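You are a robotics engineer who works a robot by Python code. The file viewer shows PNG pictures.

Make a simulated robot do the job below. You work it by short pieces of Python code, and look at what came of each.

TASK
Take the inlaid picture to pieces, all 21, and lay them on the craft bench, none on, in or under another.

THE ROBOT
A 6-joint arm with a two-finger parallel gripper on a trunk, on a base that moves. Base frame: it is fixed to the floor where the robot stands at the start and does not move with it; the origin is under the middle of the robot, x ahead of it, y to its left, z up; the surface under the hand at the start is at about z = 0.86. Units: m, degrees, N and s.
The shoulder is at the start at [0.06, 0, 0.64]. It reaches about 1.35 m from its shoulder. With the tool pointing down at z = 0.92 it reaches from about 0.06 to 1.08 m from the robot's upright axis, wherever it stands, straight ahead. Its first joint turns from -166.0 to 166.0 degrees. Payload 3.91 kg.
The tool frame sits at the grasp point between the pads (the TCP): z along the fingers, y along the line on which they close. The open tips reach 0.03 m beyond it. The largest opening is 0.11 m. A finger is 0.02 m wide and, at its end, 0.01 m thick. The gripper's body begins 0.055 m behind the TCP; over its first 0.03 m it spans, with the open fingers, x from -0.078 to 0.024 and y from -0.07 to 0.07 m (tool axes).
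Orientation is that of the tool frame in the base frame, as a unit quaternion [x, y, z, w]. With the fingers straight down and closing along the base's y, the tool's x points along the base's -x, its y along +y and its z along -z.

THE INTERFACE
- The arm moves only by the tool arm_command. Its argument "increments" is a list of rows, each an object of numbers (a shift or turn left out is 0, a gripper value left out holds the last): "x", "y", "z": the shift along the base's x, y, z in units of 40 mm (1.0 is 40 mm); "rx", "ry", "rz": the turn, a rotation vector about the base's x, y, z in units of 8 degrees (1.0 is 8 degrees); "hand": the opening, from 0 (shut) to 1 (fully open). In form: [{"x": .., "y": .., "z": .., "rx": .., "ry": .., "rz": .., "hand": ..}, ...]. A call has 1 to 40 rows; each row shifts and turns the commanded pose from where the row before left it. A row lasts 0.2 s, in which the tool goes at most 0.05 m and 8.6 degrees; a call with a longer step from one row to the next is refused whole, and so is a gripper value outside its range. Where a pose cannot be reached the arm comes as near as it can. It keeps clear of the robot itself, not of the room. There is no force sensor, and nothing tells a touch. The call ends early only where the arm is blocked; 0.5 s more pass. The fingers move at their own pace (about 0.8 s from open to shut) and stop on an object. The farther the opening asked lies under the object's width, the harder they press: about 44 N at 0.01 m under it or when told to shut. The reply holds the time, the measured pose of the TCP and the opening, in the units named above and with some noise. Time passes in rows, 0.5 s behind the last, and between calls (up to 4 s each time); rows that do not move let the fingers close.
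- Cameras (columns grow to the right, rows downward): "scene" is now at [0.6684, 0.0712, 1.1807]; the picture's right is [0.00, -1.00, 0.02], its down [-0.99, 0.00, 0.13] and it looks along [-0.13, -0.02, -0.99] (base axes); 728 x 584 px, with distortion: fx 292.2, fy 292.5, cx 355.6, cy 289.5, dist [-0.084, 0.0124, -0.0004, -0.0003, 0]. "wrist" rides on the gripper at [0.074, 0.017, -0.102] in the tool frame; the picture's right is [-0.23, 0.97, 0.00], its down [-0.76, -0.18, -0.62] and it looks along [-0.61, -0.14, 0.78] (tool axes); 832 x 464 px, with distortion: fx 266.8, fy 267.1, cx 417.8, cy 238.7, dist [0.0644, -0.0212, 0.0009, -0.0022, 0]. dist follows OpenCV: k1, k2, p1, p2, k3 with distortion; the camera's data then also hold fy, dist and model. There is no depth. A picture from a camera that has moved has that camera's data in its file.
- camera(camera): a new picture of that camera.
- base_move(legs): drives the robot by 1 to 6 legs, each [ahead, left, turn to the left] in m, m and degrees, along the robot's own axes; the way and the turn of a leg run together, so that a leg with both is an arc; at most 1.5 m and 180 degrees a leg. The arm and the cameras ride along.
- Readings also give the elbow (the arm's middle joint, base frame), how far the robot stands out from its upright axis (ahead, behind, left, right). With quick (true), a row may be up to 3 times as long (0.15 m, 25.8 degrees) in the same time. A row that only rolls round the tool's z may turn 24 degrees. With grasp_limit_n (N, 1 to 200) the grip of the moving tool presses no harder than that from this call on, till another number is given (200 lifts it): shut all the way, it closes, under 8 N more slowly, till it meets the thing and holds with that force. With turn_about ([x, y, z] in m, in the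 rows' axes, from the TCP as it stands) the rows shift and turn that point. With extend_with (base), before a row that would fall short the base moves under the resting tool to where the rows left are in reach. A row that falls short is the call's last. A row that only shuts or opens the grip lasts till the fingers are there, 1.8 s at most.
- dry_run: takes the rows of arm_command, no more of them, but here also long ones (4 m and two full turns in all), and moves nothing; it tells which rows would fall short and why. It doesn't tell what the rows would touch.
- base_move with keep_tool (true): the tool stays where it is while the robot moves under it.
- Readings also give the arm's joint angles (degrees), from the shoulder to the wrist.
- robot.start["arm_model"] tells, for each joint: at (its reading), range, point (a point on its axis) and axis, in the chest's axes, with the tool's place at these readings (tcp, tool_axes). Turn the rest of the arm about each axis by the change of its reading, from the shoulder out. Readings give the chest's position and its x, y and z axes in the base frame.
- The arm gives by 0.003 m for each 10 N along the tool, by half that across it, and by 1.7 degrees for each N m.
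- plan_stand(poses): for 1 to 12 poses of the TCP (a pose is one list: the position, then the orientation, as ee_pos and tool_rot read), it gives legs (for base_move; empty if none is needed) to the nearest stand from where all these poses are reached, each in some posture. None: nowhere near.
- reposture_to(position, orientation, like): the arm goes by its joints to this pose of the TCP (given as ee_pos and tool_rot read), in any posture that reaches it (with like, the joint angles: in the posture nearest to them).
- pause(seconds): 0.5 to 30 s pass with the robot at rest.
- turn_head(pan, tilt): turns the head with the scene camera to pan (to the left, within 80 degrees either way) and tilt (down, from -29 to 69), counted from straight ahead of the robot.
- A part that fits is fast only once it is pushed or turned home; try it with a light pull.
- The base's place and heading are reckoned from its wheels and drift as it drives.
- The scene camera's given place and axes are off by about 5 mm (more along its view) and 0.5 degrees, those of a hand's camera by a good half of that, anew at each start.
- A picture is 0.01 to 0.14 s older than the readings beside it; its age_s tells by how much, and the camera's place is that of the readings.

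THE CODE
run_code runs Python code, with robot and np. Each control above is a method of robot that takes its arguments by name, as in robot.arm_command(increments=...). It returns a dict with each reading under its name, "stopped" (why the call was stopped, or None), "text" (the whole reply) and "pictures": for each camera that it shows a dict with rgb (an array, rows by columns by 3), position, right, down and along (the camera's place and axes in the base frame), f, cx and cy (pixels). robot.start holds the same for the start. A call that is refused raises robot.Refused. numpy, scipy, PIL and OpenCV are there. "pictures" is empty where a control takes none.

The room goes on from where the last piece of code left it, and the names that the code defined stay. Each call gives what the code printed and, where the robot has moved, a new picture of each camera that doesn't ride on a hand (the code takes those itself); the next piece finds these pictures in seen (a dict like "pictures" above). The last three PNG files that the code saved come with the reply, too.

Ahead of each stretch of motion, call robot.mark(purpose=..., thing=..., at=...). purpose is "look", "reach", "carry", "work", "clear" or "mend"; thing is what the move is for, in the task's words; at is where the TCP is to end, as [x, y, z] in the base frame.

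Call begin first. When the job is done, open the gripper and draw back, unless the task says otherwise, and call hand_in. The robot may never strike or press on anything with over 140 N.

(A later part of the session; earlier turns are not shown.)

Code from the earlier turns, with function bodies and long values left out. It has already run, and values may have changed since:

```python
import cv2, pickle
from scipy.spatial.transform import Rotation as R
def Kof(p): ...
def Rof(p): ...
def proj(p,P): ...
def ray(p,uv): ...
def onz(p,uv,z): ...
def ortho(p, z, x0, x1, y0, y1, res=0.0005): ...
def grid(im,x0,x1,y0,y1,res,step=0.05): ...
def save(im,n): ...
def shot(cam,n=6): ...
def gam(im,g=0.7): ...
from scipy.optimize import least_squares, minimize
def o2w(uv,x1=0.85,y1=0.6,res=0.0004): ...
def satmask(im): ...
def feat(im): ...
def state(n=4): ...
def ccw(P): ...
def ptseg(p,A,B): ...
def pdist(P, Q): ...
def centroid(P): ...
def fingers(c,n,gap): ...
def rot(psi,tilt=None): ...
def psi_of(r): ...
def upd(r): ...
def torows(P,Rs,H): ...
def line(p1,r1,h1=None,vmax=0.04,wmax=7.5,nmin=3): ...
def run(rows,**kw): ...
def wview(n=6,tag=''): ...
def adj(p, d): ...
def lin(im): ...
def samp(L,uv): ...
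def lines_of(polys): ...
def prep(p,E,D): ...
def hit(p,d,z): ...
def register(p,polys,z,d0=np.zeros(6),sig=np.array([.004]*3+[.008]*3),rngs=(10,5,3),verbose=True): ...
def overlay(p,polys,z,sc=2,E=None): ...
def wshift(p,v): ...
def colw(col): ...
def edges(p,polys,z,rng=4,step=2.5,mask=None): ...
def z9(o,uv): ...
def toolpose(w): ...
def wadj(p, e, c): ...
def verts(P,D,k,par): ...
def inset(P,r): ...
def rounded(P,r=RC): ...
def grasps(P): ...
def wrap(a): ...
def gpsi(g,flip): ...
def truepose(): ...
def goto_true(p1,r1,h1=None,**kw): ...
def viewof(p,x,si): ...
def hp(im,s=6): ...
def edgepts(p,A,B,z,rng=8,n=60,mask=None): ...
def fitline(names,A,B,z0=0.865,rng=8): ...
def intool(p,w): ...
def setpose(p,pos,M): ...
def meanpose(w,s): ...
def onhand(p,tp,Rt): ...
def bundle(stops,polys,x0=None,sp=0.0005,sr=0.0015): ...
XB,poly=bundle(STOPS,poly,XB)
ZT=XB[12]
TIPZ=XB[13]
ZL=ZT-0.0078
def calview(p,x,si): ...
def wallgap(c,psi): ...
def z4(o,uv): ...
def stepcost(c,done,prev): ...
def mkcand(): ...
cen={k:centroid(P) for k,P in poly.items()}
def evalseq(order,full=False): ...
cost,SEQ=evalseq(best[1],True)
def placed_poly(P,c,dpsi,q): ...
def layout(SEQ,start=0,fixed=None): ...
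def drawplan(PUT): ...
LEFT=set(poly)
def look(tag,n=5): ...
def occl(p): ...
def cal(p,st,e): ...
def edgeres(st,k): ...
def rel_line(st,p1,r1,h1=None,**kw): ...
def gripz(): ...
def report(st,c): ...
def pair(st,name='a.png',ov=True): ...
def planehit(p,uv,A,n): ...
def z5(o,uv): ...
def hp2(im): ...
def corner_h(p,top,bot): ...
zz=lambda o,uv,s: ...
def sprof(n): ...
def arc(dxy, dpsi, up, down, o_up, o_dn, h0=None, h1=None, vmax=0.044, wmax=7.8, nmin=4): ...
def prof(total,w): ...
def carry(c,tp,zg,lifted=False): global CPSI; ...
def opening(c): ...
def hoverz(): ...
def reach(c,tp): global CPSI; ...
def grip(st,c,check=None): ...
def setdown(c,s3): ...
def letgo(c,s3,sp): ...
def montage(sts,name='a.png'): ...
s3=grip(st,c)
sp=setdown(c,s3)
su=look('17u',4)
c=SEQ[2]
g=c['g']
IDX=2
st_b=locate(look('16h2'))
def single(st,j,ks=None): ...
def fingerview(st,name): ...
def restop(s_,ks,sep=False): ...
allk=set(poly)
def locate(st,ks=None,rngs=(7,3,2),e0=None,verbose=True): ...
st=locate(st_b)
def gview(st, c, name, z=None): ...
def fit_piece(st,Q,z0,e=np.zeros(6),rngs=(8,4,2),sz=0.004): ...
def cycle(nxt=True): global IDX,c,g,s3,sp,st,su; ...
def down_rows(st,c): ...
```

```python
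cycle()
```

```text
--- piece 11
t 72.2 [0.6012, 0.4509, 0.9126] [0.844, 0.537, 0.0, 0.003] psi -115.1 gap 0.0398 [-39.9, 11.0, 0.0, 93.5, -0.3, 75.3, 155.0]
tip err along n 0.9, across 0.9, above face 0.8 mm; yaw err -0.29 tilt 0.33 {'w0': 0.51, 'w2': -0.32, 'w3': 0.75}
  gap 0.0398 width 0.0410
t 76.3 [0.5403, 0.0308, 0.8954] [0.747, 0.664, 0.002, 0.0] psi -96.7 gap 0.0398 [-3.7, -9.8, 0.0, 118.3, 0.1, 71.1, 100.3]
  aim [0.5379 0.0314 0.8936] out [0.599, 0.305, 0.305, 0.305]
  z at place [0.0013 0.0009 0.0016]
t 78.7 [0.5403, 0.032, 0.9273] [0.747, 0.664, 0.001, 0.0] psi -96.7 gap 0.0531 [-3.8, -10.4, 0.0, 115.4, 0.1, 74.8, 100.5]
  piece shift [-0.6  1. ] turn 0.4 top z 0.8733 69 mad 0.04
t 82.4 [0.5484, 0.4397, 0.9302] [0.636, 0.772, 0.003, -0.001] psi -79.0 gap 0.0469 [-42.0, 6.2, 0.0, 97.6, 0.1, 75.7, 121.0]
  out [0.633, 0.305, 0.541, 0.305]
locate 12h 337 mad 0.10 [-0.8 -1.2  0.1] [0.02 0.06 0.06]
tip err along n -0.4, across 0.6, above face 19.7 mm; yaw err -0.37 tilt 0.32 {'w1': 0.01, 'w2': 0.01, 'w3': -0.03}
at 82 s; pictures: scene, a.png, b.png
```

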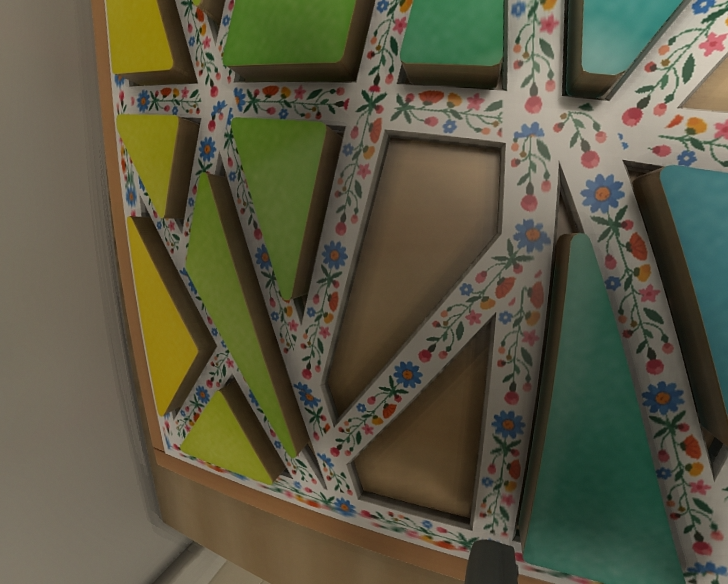

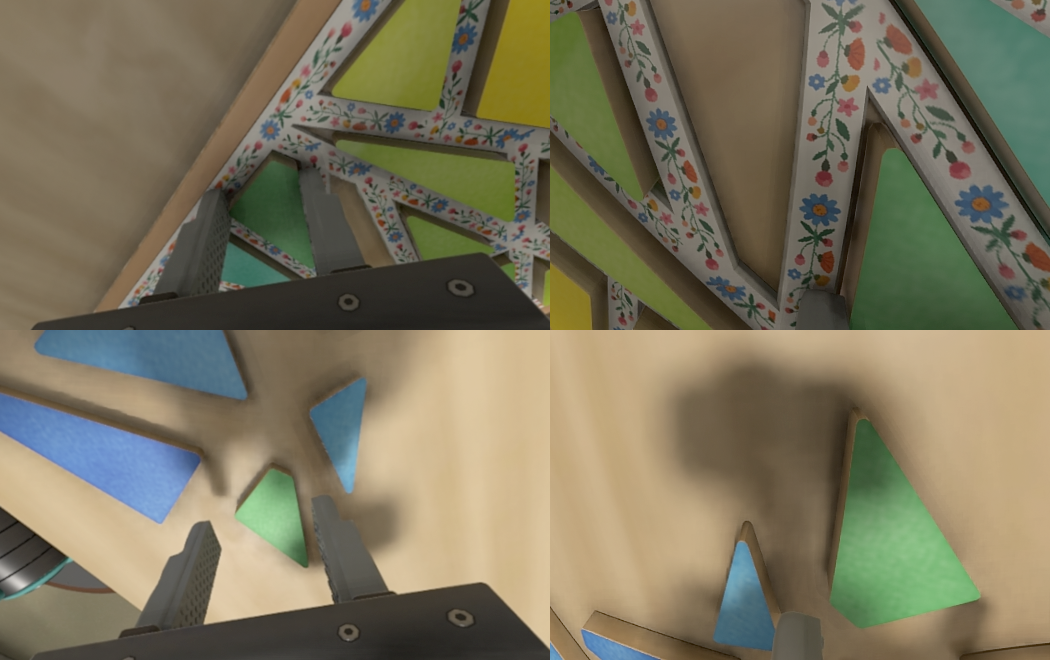

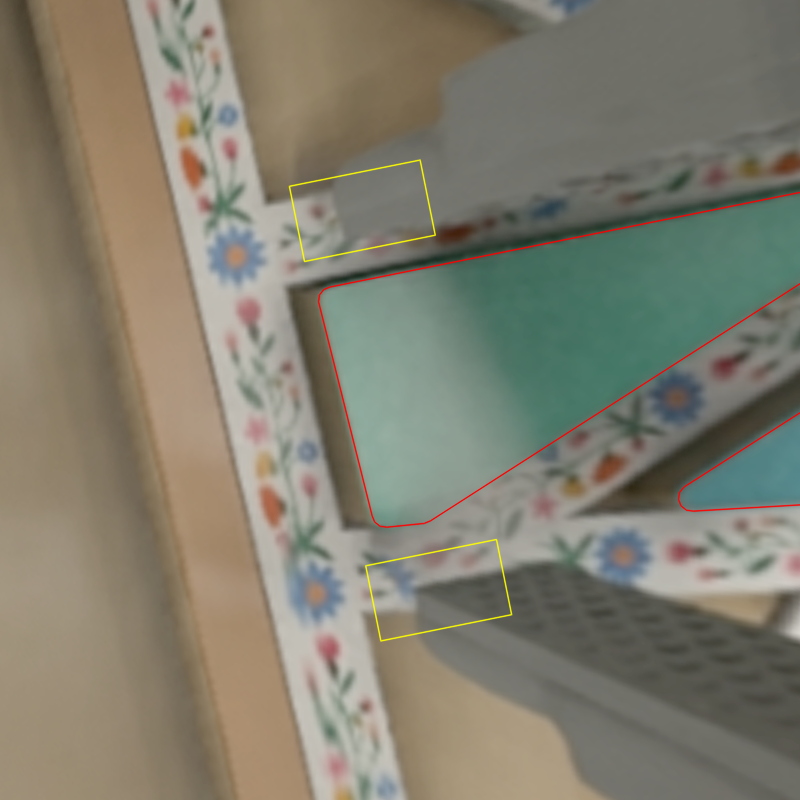

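```python
cycle()
```

```text
--- piece 12
t 84.8 [0.5475, 0.4399, 0.913] [0.632, 0.775, 0.0, -0.001] psi -78.4 gap 0.0367 [-42.1, 6.5, 0.0, 99.1, 0.1, 74.2, 120.6]
tip err along n 0.5, across 0.9, above face 1.5 mm; yaw err 0.11 tilt 0.16 {'w1': 0.19, 'w3': 0.05}
  gap 0.0367 width 0.0376
t 89.6 [0.4711, 0.0075, 0.8967] [0.6, 0.8, 0.003, 0.0] psi -73.7 gap 0.0367 [-1.0, -16.8, 0.0, 124.1, 0.3, 72.4, 74.6]
  aim [0.471  0.0084 0.8943] out [0.564, 0.305, 0.305, 0.305]
  z at place [0.001  0.0009 0.0022]
t 91.3 [0.472, 0.0077, 0.9281] [0.596, 0.803, 0.002, -0.001] psi -73.2 gap 0.0499 [-1.1, -17.3, 0.0, 121.1, 0.2, 76.1, 74.2]
  piece shift [0.2 1.5] turn -0.3 top z 0.8739 98 mad 0.07
t 95.0 [0.5467, 0.3478, 0.9316] [0.479, 0.878, -0.001, -0.001] psi -57.2 gap 0.0395 [-35.6, 0.8, 0.0, 103.8, 0.1, 75.3, 92.9]
  out [0.661, 0.305, 0.444, 0.305]
locate 13h 422 mad 0.10 [-0.7 -1.3  0.2] [ 0.03 -0.01  0.09]
tip err along n 1.6, across 0.7, above face 20.6 mm; yaw err 0.14 tilt 0.18 {'w0': 0.02, 'w1': -0.03, 'w2': 0.04}
at 95 s; pictures: scene, a.png, b.png
```

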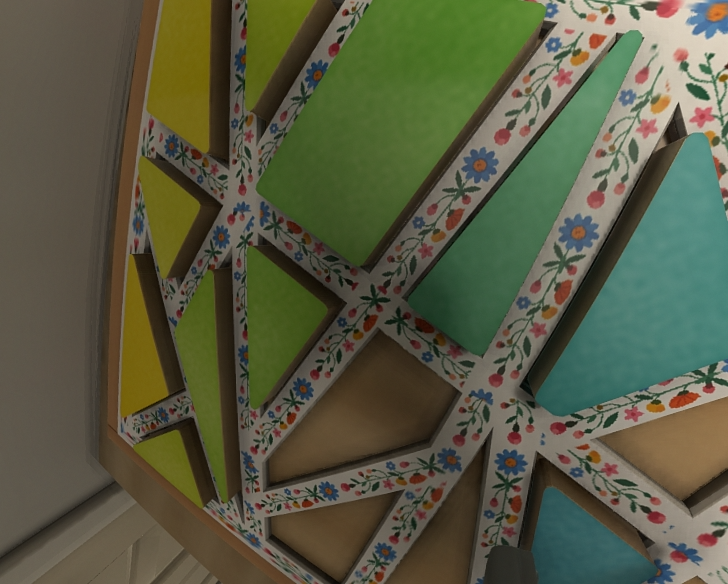

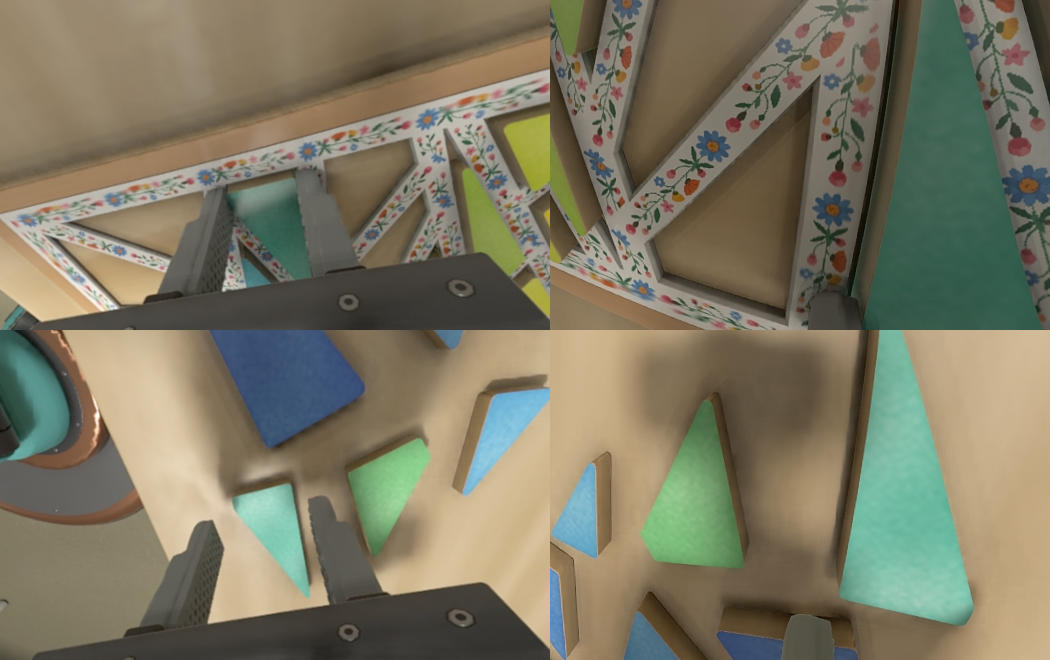

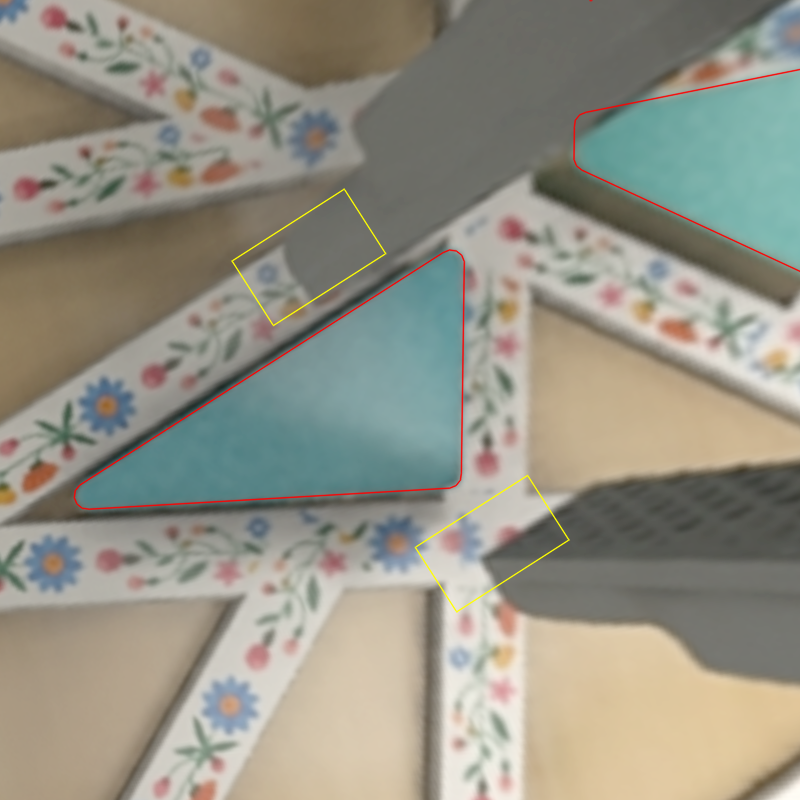

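```python
ims=[]
P=poly[10]; print(P); tipc=P[np.argsort(P[:,1])[:2]].mean(0); res=0.00006; b=(tipc[0]-0.012,tipc[0]+0.012,tipc[1]-0.008,tipc[1]+0.022)
for s_,ks in((st,LEFT),(SEQ[5]['sh'],LEFT),(SEQ[3]['sh'],LEFT)):
    e=single(s_,1,ks); im=gam(ortho(cal(s_['raw'][1],s_,e),ZT,*b,res=res),0.6); f=lambda Q: np.round(np.c_[(b[3]-Q[:,1])/res,(b[1]-Q[:,0])/res]*16).astype(np.int32)
    cv2.polylines(im,[f(P)],True,(255,0,0),1,cv2.LINE_AA,4); ims.append(im)
save(np.hstack(ims),'a.png'); print(b)
```

```text
[[0.60628803 0.32264292]
 [0.62354439 0.23606805]
 [0.62496543 0.23624568]
 [0.63189881 0.32209224]]
S13h 901 mad 0.10 [-1.1 -1.1  0.7] [ 0.14  0.08 -0.04]
S9h 699 mad 0.10 [-3.  -0.3  0.8] [ 0.17  0.   -0.06]
S19h 602 mad 0.13 [-0.5 -0.9  0.3] [ 0.18  0.13 -0.04]
(np.float64(0.6122549097134935), np.float64(0.6362549097134935), np.float64(0.22815686371418661), np.float64(0.2581568637141866))
at 95 s; pictures: a.png
```

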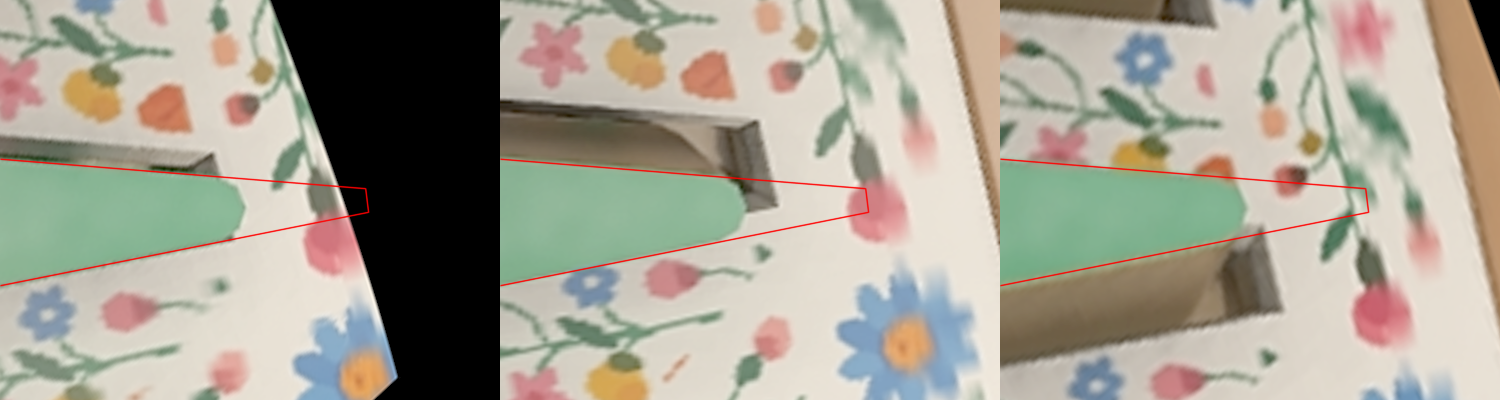

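```python
P=poly[10]; s_=np.linalg.solve(np.c_[P[1]-P[0],P[3]-P[2]],P[3]-P[0]); tipv=P[0]+(P[1]-P[0])*s_[0]
poly[10]=np.array([P[0],tipv,P[3]]); cen[10]=centroid(poly[10])
c10=SEQ[9]; assert c10['k']==10
gn=[x for x in grasps(poly[10]) if x['w']>0.07][0]; gn['off']=0; print(gn,c10['g'])
c10['place']=placed_poly(gn['c'][None],c10['g']['c'],c10['dpsi'],c10['place'])[0]; c10['g']=gn; c10['psi']=min((gpsi(gn,f) for f in(0,1)),key=abs)
cycle()
```

```text
{'edge': 2, 'kind': 'v', 'c': array([0.62450914, 0.28286202]), 'n': array([-0.02149691, -0.99976891]), 'w': np.float64(0.07876001180105881), 'ang': np.float64(15.890087981208076), 'foot': np.float64(0.004422814316287627), 'off': 0} {'edge': 3, 'kind': 'v', 'c': array([0.62398679, 0.27913566]), 'n': array([-0.02149691, -0.99976891]), 'w': np.float64(0.0862334667863453), 'ang': np.float64(101.74247473505392), 'foot': np.float64(0.004864945114621667), 'off': 0}
--- piece 13
t 97.1 [0.5485, 0.3506, 0.913] [0.479, 0.878, -0.001, -0.001] psi -57.2 gap 0.0296 [-35.6, 1.3, 0.0, 105.2, 0.1, 73.4, 92.9]
tip err along n -0.4, across 0.4, above face 1.5 mm; yaw err 0.23 tilt 0.18 {'w0': 0.03, 'w1': -0.01, 'w2': 0.07}
  gap 0.0296 width 0.0305
t 100.7 [0.6764, 0.0478, 0.8942] [0.134, 0.991, 0.0, -0.002] psi -15.4 gap 0.0296 [-4.5, 3.5, 0.0, 104.7, 0.0, 72.0, 19.8]
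  aim [0.6773 0.0478 0.8943] out [0.805, 0.305, 0.305, 0.305]
  z at place [ 0.0003 -0.0001 -0.0003]
t 102.9 [0.6775, 0.048, 0.9289] [0.134, 0.991, 0.0, -0.002] psi -15.4 gap 0.0426 [-4.5, 3.0, 0.0, 101.6, 0.0, 75.6, 19.8]
  piece shift [-0.4  0.6] turn 0.2 top z 0.8731 70 mad 0.05
t 106.3 [0.625, 0.2834, 0.9302] [0.012, 1.0, 0.003, 0.0] psi -1.4 gap 0.0873 [-26.6, 3.9, 0.0, 100.4, 0.2, 75.4, 27.8]
  out [0.746, 0.305, 0.345, 0.305]
locate 10h 485 mad 0.11 [-0.  -0.3  0.1] [0.07 0.05 0.02]
tip err along n 0.2, across -0.1, above face 19.7 mm; yaw err -0.09 tilt 0.30 {'w0': 0.02, 'w1': 0.05, 'w2': -0.03}
at 106 s; pictures: scene, a.png, b.png
```

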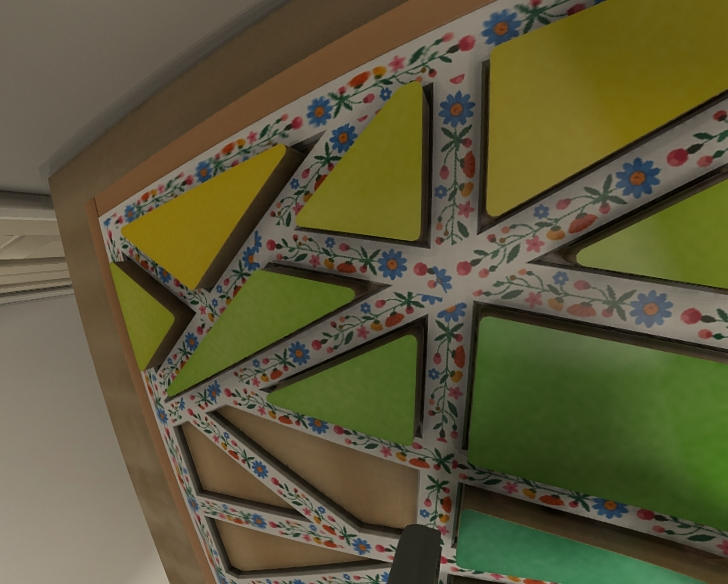

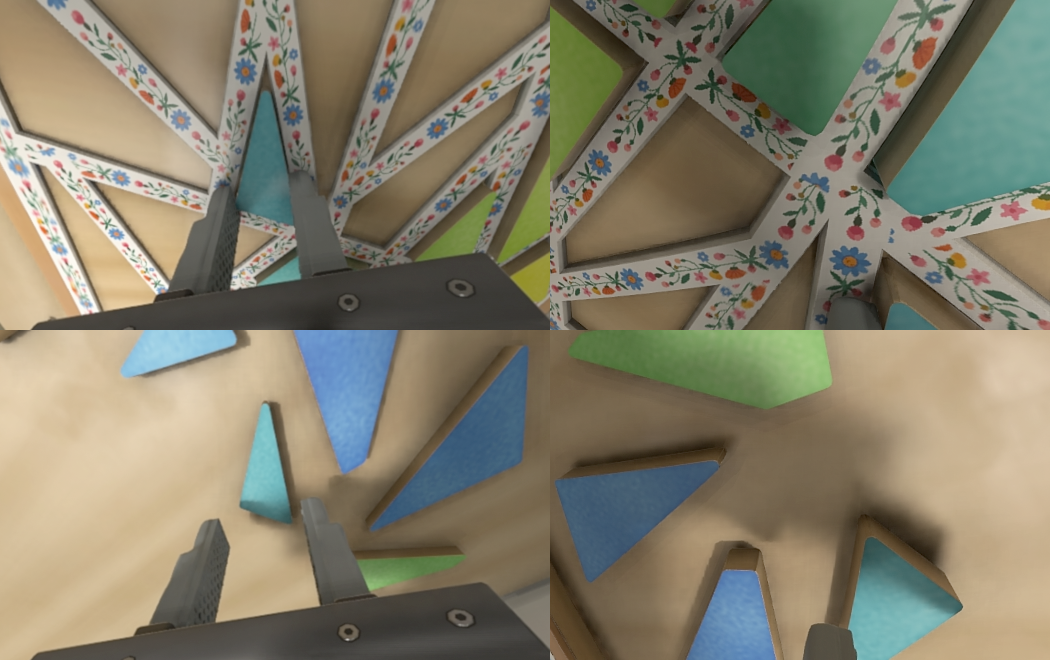

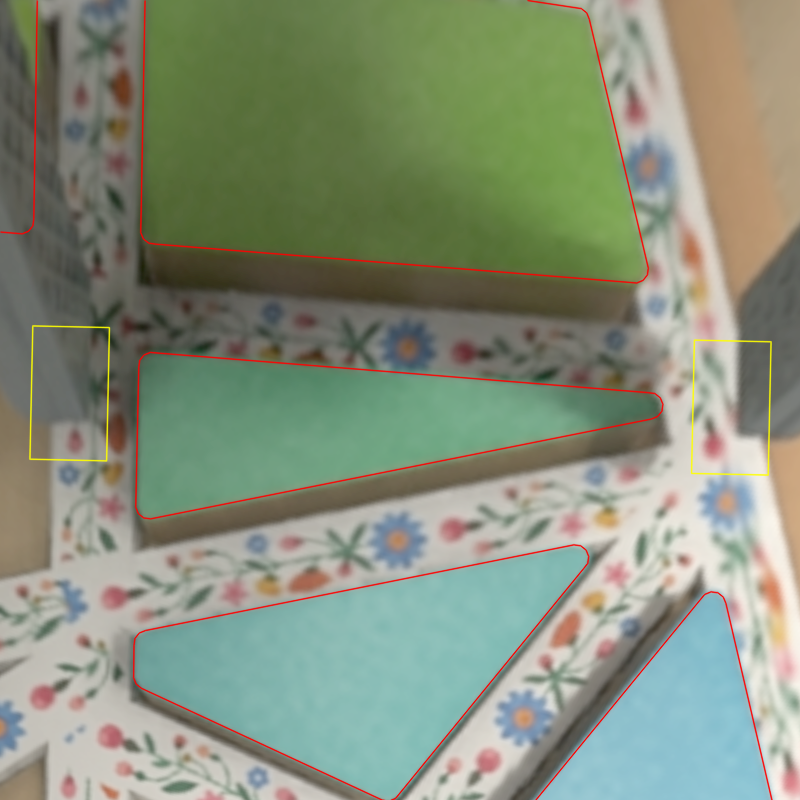

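```python
cycle()
```

```text
--- piece 10
t 108.6 [0.6249, 0.2824, 0.9126] [0.011, 1.0, 0.001, -0.002] psi -1.3 gap 0.0779 [-26.7, 4.2, 0.0, 102.0, 0.1, 73.7, 27.9]
tip err along n -0.1, across -1.2, above face 0.9 mm; yaw err -0.08 tilt 0.19 {'w0': -0.0, 'w1': 0.07}
  gap 0.0779 width 0.0788
t 112.7 [0.6437, -0.0117, 0.8949] [-0.051, 0.999, 0.002, -0.001] psi 5.8 gap 0.0779 [1.2, 0.2, 0.0, 108.3, 0.2, 71.4, -7.0]
  aim [ 0.6435 -0.0109  0.8937] out [0.767, 0.305, 0.305, 0.305]
  z at place [0.0003 0.0004 0.001 ]
t 114.4 [0.6442, -0.01, 0.9289] [-0.051, 0.999, 0.002, -0.001] psi 5.8 gap 0.0907 [1.0, -0.5, 0.0, 105.6, 0.2, 74.9, -6.9]
  piece shift [-0.5  0.8] turn 0.0 top z 0.8745 93 mad 0.04
t 117.0 [0.5579, 0.2479, 0.9302] [-0.115, 0.993, 0.0, -0.001] psi 13.2 gap 0.0486 [-26.4, -3.2, 0.0, 108.1, 0.0, 75.1, 13.2]
  out [0.681, 0.305, 0.335, 0.305]
locate 15h 64 mad 0.07 [-0.5 -0.4  0.3] [0.05 0.08 0.01]
tip err along n -0.1, across 0.4, above face 19.8 mm; yaw err -0.01 tilt 0.25 {'w0': -0.03, 'w1': -0.04, 'w2': 0.04}
at 117 s; pictures: scene, a.png, b.png
```

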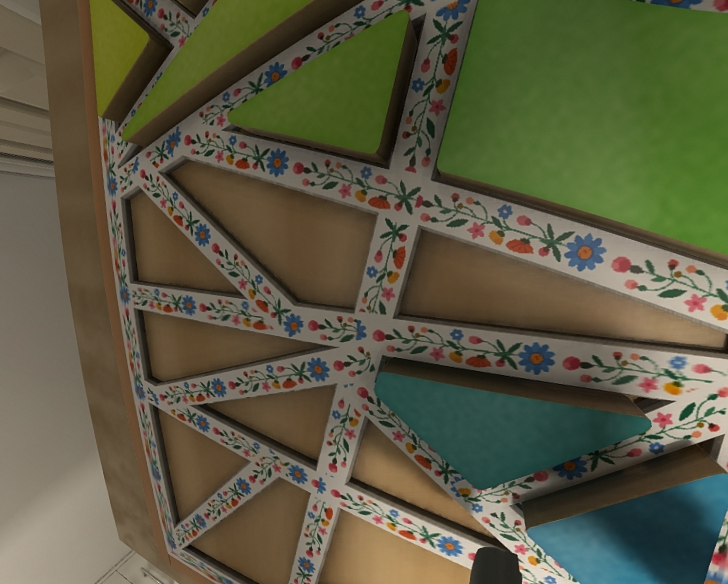

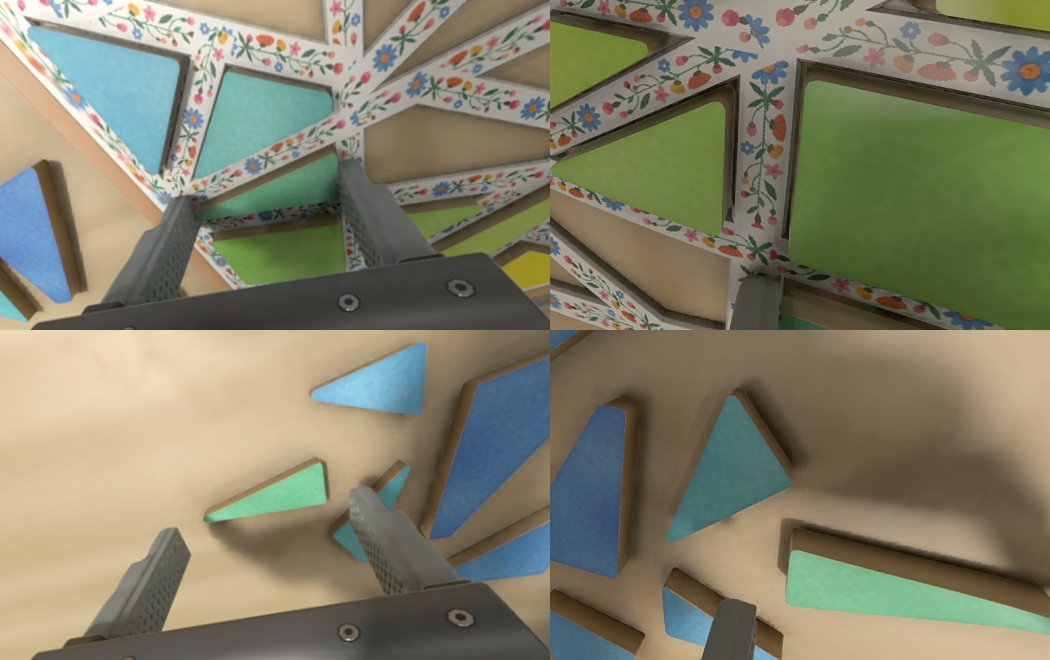

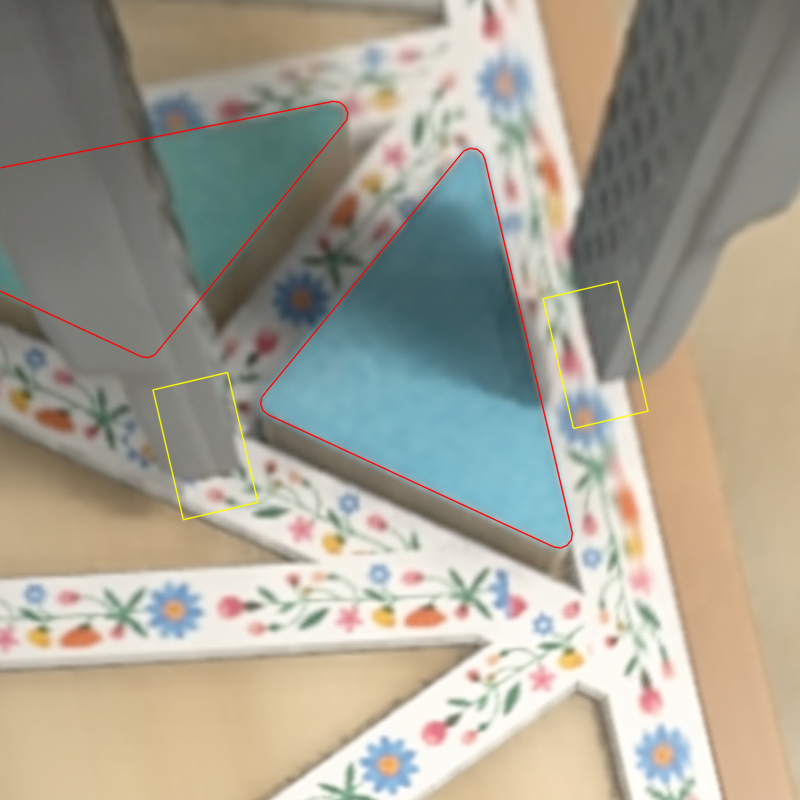

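```python
def pathgap(p,psi,rows):
    p=np.array(p[:2],float); m=wallgap(p,psi)
    for r_ in rows:
        p=p+0.04*np.array([r_.get('x',0),r_.get('y',0)]); psi+=8*r_.get('rz',0); m=min(m,wallgap(p,psi))
    return m
for n in range(IDX,20):
    a=SEQ[n]; r1=arc(a['place']-a['g']['c'],a['dpsi'],prof(0.04,[4,10,14,9,3]),prof(0.058,[4,11,15,13,7,2.5]),3,2); o=[a['k'],round(a['psi']),round(a['psi']+a['dpsi']),'carry gap %.0f'%(pathgap(a['g']['c'],a['psi'],r1)*1e3)]
    if n<19:
        b_=SEQ[n+1]; r2=arc(b_['g']['c']-a['place'],b_['psi']-a['psi']-a['dpsi'],prof(0.024,[7,7,4,2]),prof(0.022,[3,7,7,4,1.5]),4,3,nmin=7); o.append('reach gap %.0f'%(pathgap(a['place'],a['psi']+a['dpsi'],r2)*1e3))
    print(o)
cycle()
```

```text
[15, 13, 79, 'carry gap 64', 'reach gap 64']
[14, 101, 110, 'carry gap 176', 'reach gap 46']
[5, 119, 119, 'carry gap 46', 'reach gap 42']
[4, 134, 111, 'carry gap 42', 'reach gap 19']
[1, 103, 115, 'carry gap 19', 'reach gap 36']
[7, 119, 126, 'carry gap 83', 'reach gap 29']
[2, 133, 126, 'carry gap 29', 'reach gap 13']
[3, 119, 91, 'carry gap 13', 'reach gap 19']
[6, 81, 82, 'carry gap 19', 'reach gap 67']
[8, 83, 83, 'carry gap 67']
--- piece 15
t 119.4 [0.5584, 0.2467, 0.9118] [-0.115, 0.993, -0.002, -0.004] psi 13.2 gap 0.0404 [-26.5, -2.7, 0.0, 109.6, 0.0, 73.3, 13.3]
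tip err along n 0.4, across 0.1, above face 1.0 mm; yaw err 0.01 tilt 0.50 {'w0': -0.01, 'w2': 0.27}
  gap 0.0404 width 0.0411
t 123.2 [0.7161, 0.0081, 0.8943] [-0.638, 0.77, 0.001, -0.003] psi 79.3 gap 0.0404 [-0.8, 7.0, 0.0, 100.5, -0.2, 72.5, -78.5]
  aim [0.7152 0.0092 0.8938] out [0.776, 0.305, 0.305, 0.305]
  z at place [0.0004 0.0001 0.0003]
t 125.4 [0.7153, 0.0081, 0.9283] [-0.638, 0.77, 0.001, -0.003] psi 79.3 gap 0.0534 [-0.8, 6.2, 0.0, 97.8, -0.2, 76.0, -78.4]
  piece shift [-0.6  0.1] turn -0.0 top z 0.8741 81 mad 0.04
t 128.4 [0.5806, 0.2879, 0.9308] [0.772, -0.635, -0.002, 0.001] psi 101.1 gap 0.0412 [-29.0, 0.5, 0.0, 104.2, 0.1, 75.3, -72.2]
  out [0.645, 0.305, 0.411, 0.305]
locate 14h 374 mad 0.06 [-1.3 -0.1 -0.3] [0.08 0.07 0.03]
tip err along n 0.7, across -0.7, above face 19.2 mm; yaw err -0.18 tilt 0.26 {'w0': 0.12, 'w1': -0.03, 'w2': -0.05}
at 128 s; pictures: scene, a.png, b.png
```

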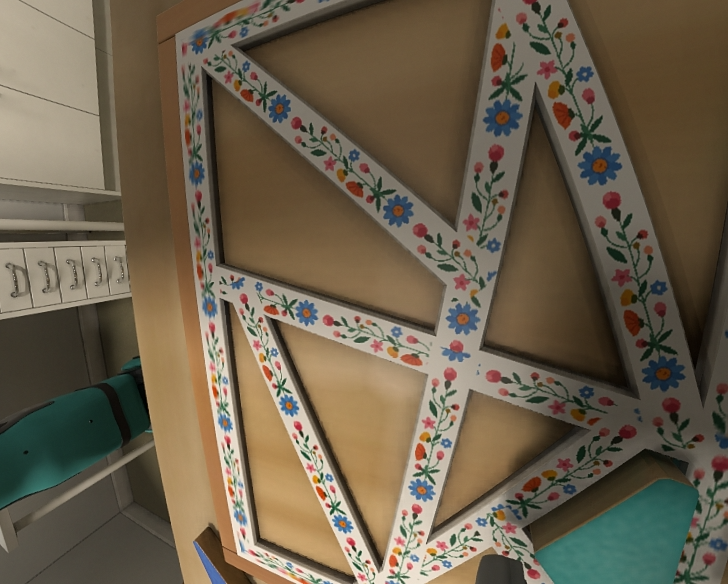

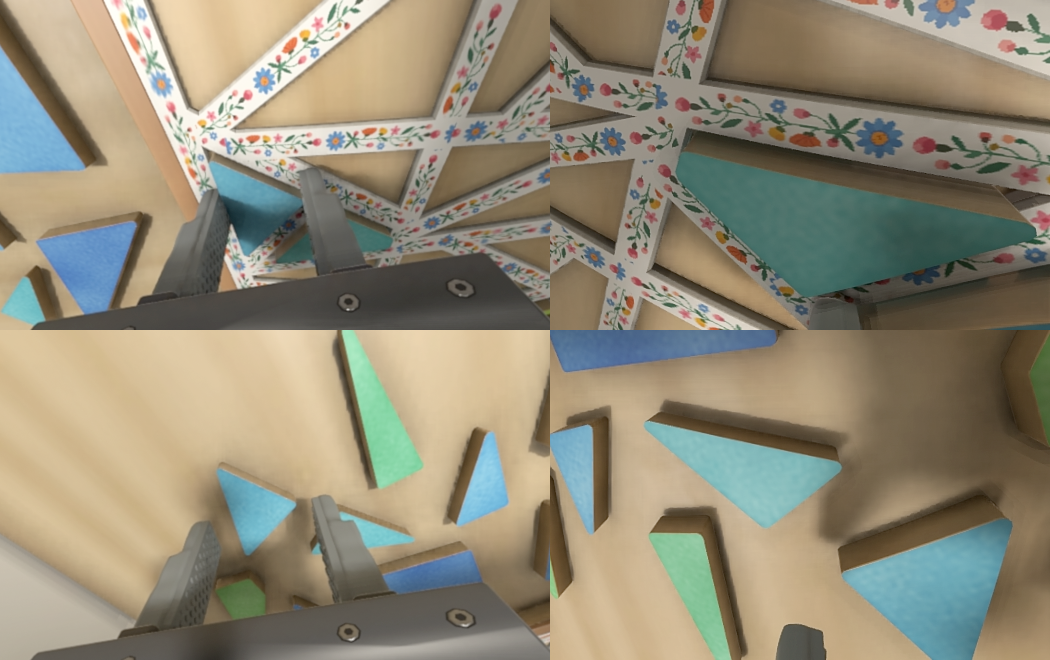

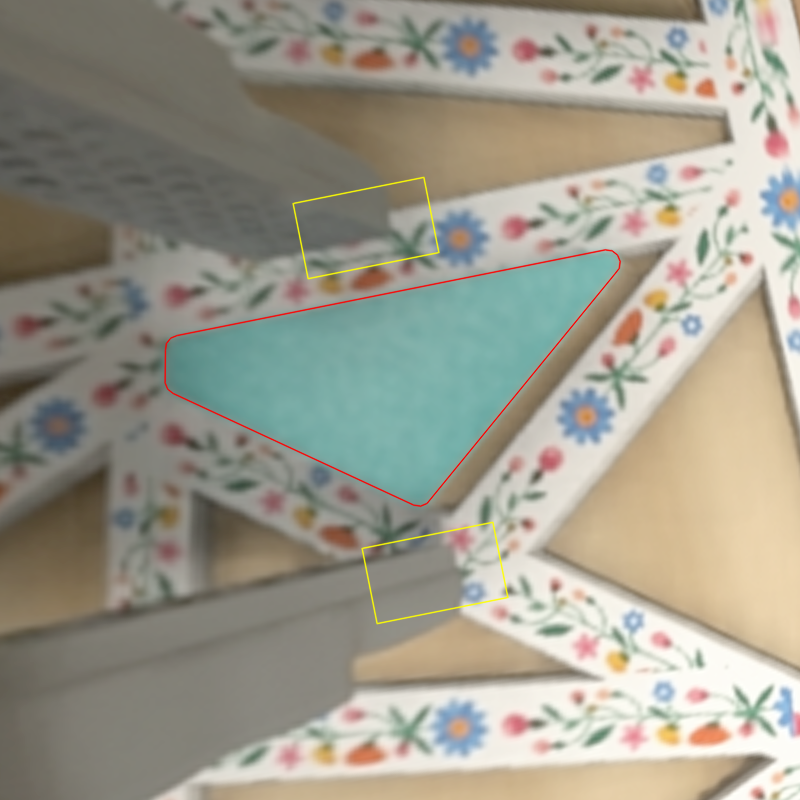

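```python
cycle()
```

```text
--- piece 14
t 130.6 [0.5821, 0.2888, 0.9128] [0.773, -0.634, -0.002, 0.002] psi 101.3 gap 0.0315 [-29.0, 0.9, 0.0, 105.7, 0.0, 73.6, -72.2]
tip err along n 0.1, across -1.0, above face 1.3 mm; yaw err -0.20 tilt 0.25 {'w0': 0.08, 'w1': 0.14, 'w2': -0.51}
  gap 0.0315 width 0.0323
t 134.2 [0.5877, -0.0381, 0.8958] [0.819, -0.574, 0.0, 0.002] psi 110.0 gap 0.0315 [4.0, -5.1, 0.0, 113.8, -0.2, 71.2, -113.9]
  aim [ 0.5864 -0.0357  0.8941] out [0.649, 0.305, 0.305, 0.305]
  z at place [0.0007 0.001  0.0015]
t 135.9 [0.586, -0.0376, 0.9286] [0.819, -0.574, -0.001, 0.001] psi 110.0 gap 0.0446 [4.1, -6.0, 0.0, 111.1, -0.2, 74.8, -114.0]
  piece shift [-0.  -0.3] turn -0.5 top z 0.8738 59 mad 0.02
t 140.0 [0.6959, 0.3859, 0.9313] [0.862, -0.508, -0.001, 0.002] psi 119.0 gap 0.0284 [-31.3, 14.6, 0.0, 86.8, 0.0, 78.6, -87.7]
  out [0.758, 0.305, 0.502, 0.305]
locate 5h 251 mad 0.20 [-1.4 -0.3  0. ] [0.06 0.08 0.04]
tip err along n -0.0, across 1.8, above face 20.4 mm; yaw err 0.15 tilt 0.18 {'w0': 0.08, 'w1': 0.1, 'w2': -0.08}
at 140 s; pictures: scene, a.png, b.png
```

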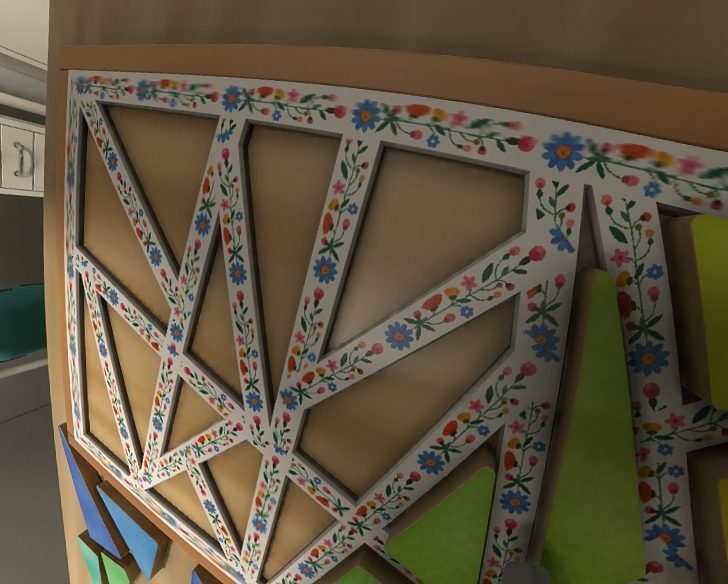

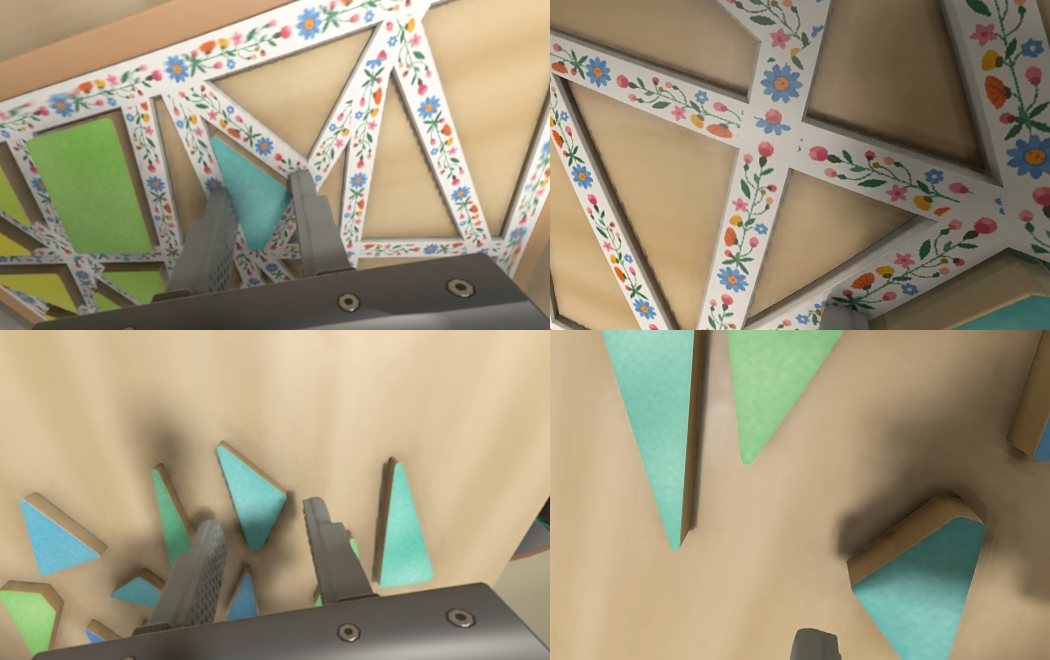

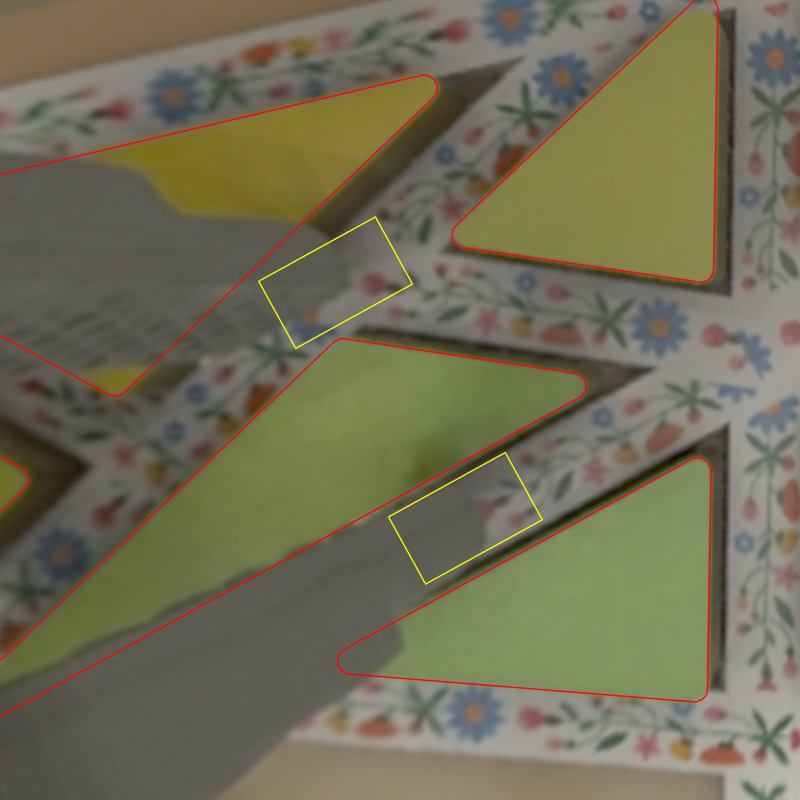

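```python
cycle()
```

```text
--- piece 5
t 141.1 [0.6965, 0.3835, 0.9116] [0.862, -0.508, -0.001, 0.002] psi 119.0 gap 0.0284 [-31.1, 14.8, 0.0, 88.6, 0.0, 76.6, -87.9]
tip err along n -0.5, across -0.8, above face 0.3 mm; yaw err 0.16 tilt 0.21 {'w1': 0.07, 'w2': -0.1}
t 142.0 [0.6963, 0.3832, 0.9115] [0.862, -0.508, -0.001, 0.003] psi 119.0 gap 0.024 [-31.1, 14.8, 0.0, 88.6, -0.1, 76.7, -87.9]
tip err along n -0.8, across -1.1, above face 0.3 mm; yaw err 0.13 tilt 0.30 {'w1': -0.35, 'w2': -0.56}
  gap 0.0240 width 0.0252
t 147.1 [0.5018, -0.1135, 0.8936] [0.862, -0.508, -0.001, 0.002] psi 119.0 gap 0.024 [14.4, -12.2, 0.0, 120.5, -0.2, 71.7, -133.3]
  aim [ 0.4994 -0.1134  0.8931] out [0.562, 0.305, 0.305, 0.305]
  z at place [0.0005 0.0002 0.0003]
t 149.0 [0.5017, -0.1113, 0.9264] [0.862, -0.508, -0.001, 0.003] psi 119.0 gap 0.037 [14.2, -12.8, 0.0, 117.5, -0.2, 75.4, -133.2]
  piece shift [ 0.  -0.3] turn 0.0 top z 0.8719 46 mad 0.07
t 153.8 [0.6894, 0.4673, 0.9328] [0.92, -0.391, 0.001, 0.001] psi 133.9 gap 0.0578 [-36.7, 18.5, 0.0, 81.2, -0.3, 80.2, -97.2]
  out [0.752, 0.305, 0.57, 0.305]
locate 4h 214 mad 0.20 [-1.9  0.1 -1.2] [-0.03  0.11 -0.06]
tip err along n -1.4, across 0.9, above face 20.0 mm; yaw err -0.15 tilt 0.21 {'w0': -0.0, 'w1': -0.11, 'w2': 0.04}
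at 154 s; pictures: scene, a.png, b.png
```

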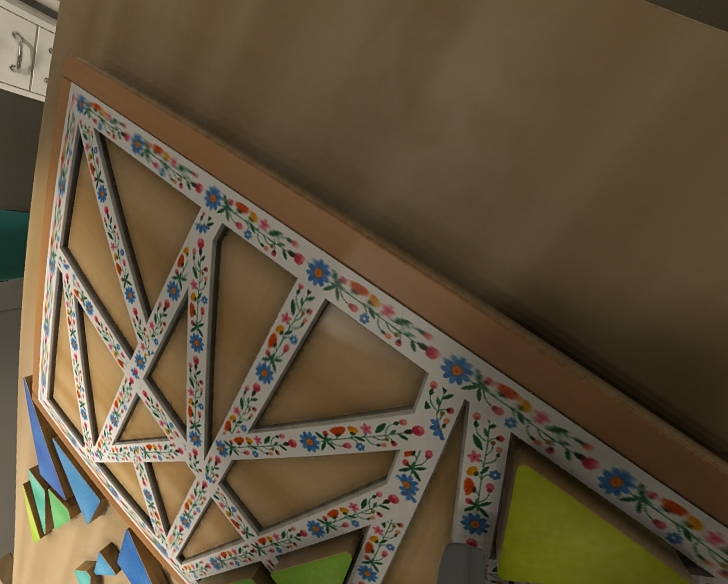

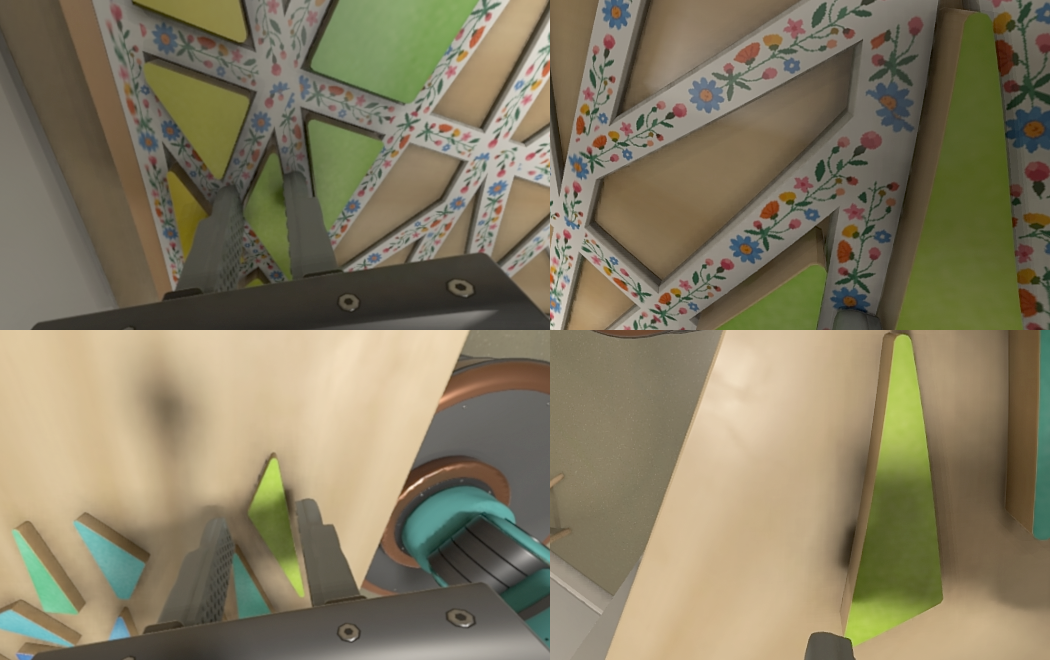

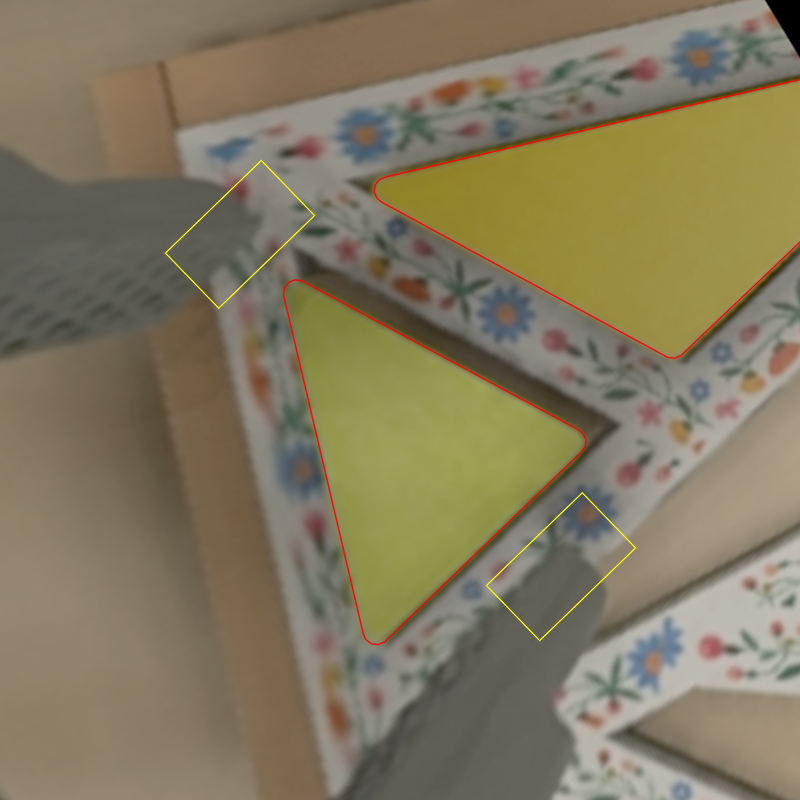

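```python
cycle()
```

```text
--- piece 4
t 156.0 [0.6904, 0.4677, 0.9141] [0.92, -0.391, 0.001, 0.003] psi 133.9 gap 0.0476 [-36.6, 18.8, 0.0, 82.6, -0.3, 78.6, -97.2]
tip err along n -0.7, across -0.0, above face 1.4 mm; yaw err -0.18 tilt 0.50 {'w1': -0.53, 'w2': -0.1}
  gap 0.0476 width 0.0488
t 160.6 [0.7081, -0.0541, 0.8948] [0.823, -0.568, 0.001, 0.002] psi 110.8 gap 0.0476 [4.7, 6.3, 0.0, 101.1, -0.1, 72.4, -115.4]
  aim [ 0.7068 -0.0535  0.8942] out [0.77, 0.305, 0.305, 0.305]
  z at place [0.001  0.001  0.0004]
t 162.7 [0.7095, -0.0537, 0.9306] [0.823, -0.568, 0.0, 0.002] psi 110.8 gap 0.0608 [4.7, 5.8, 0.0, 98.2, -0.2, 76.0, -115.4]
  piece shift [-0.2  0.3] turn 0.1 top z 0.8728 63 mad 0.05
t 167.0 [0.7122, 0.4304, 0.9291] [0.784, -0.621, -0.002, 0.003] psi 103.2 gap 0.0456 [-33.4, 18.4, 0.0, 81.6, 0.2, 80.1, -69.9]
  out [0.776, 0.305, 0.553, 0.305]
locate 1h 207 mad 0.18 [-1.5  0.  -0. ] [ 0.07  0.08 -0.03]
tip err along n 2.8, across -0.9, above face 18.0 mm; yaw err -0.02 tilt 0.44 {'w0': 0.14, 'w1': 0.03, 'w2': -0.19}
at 167 s; pictures: scene, a.png, b.png
```

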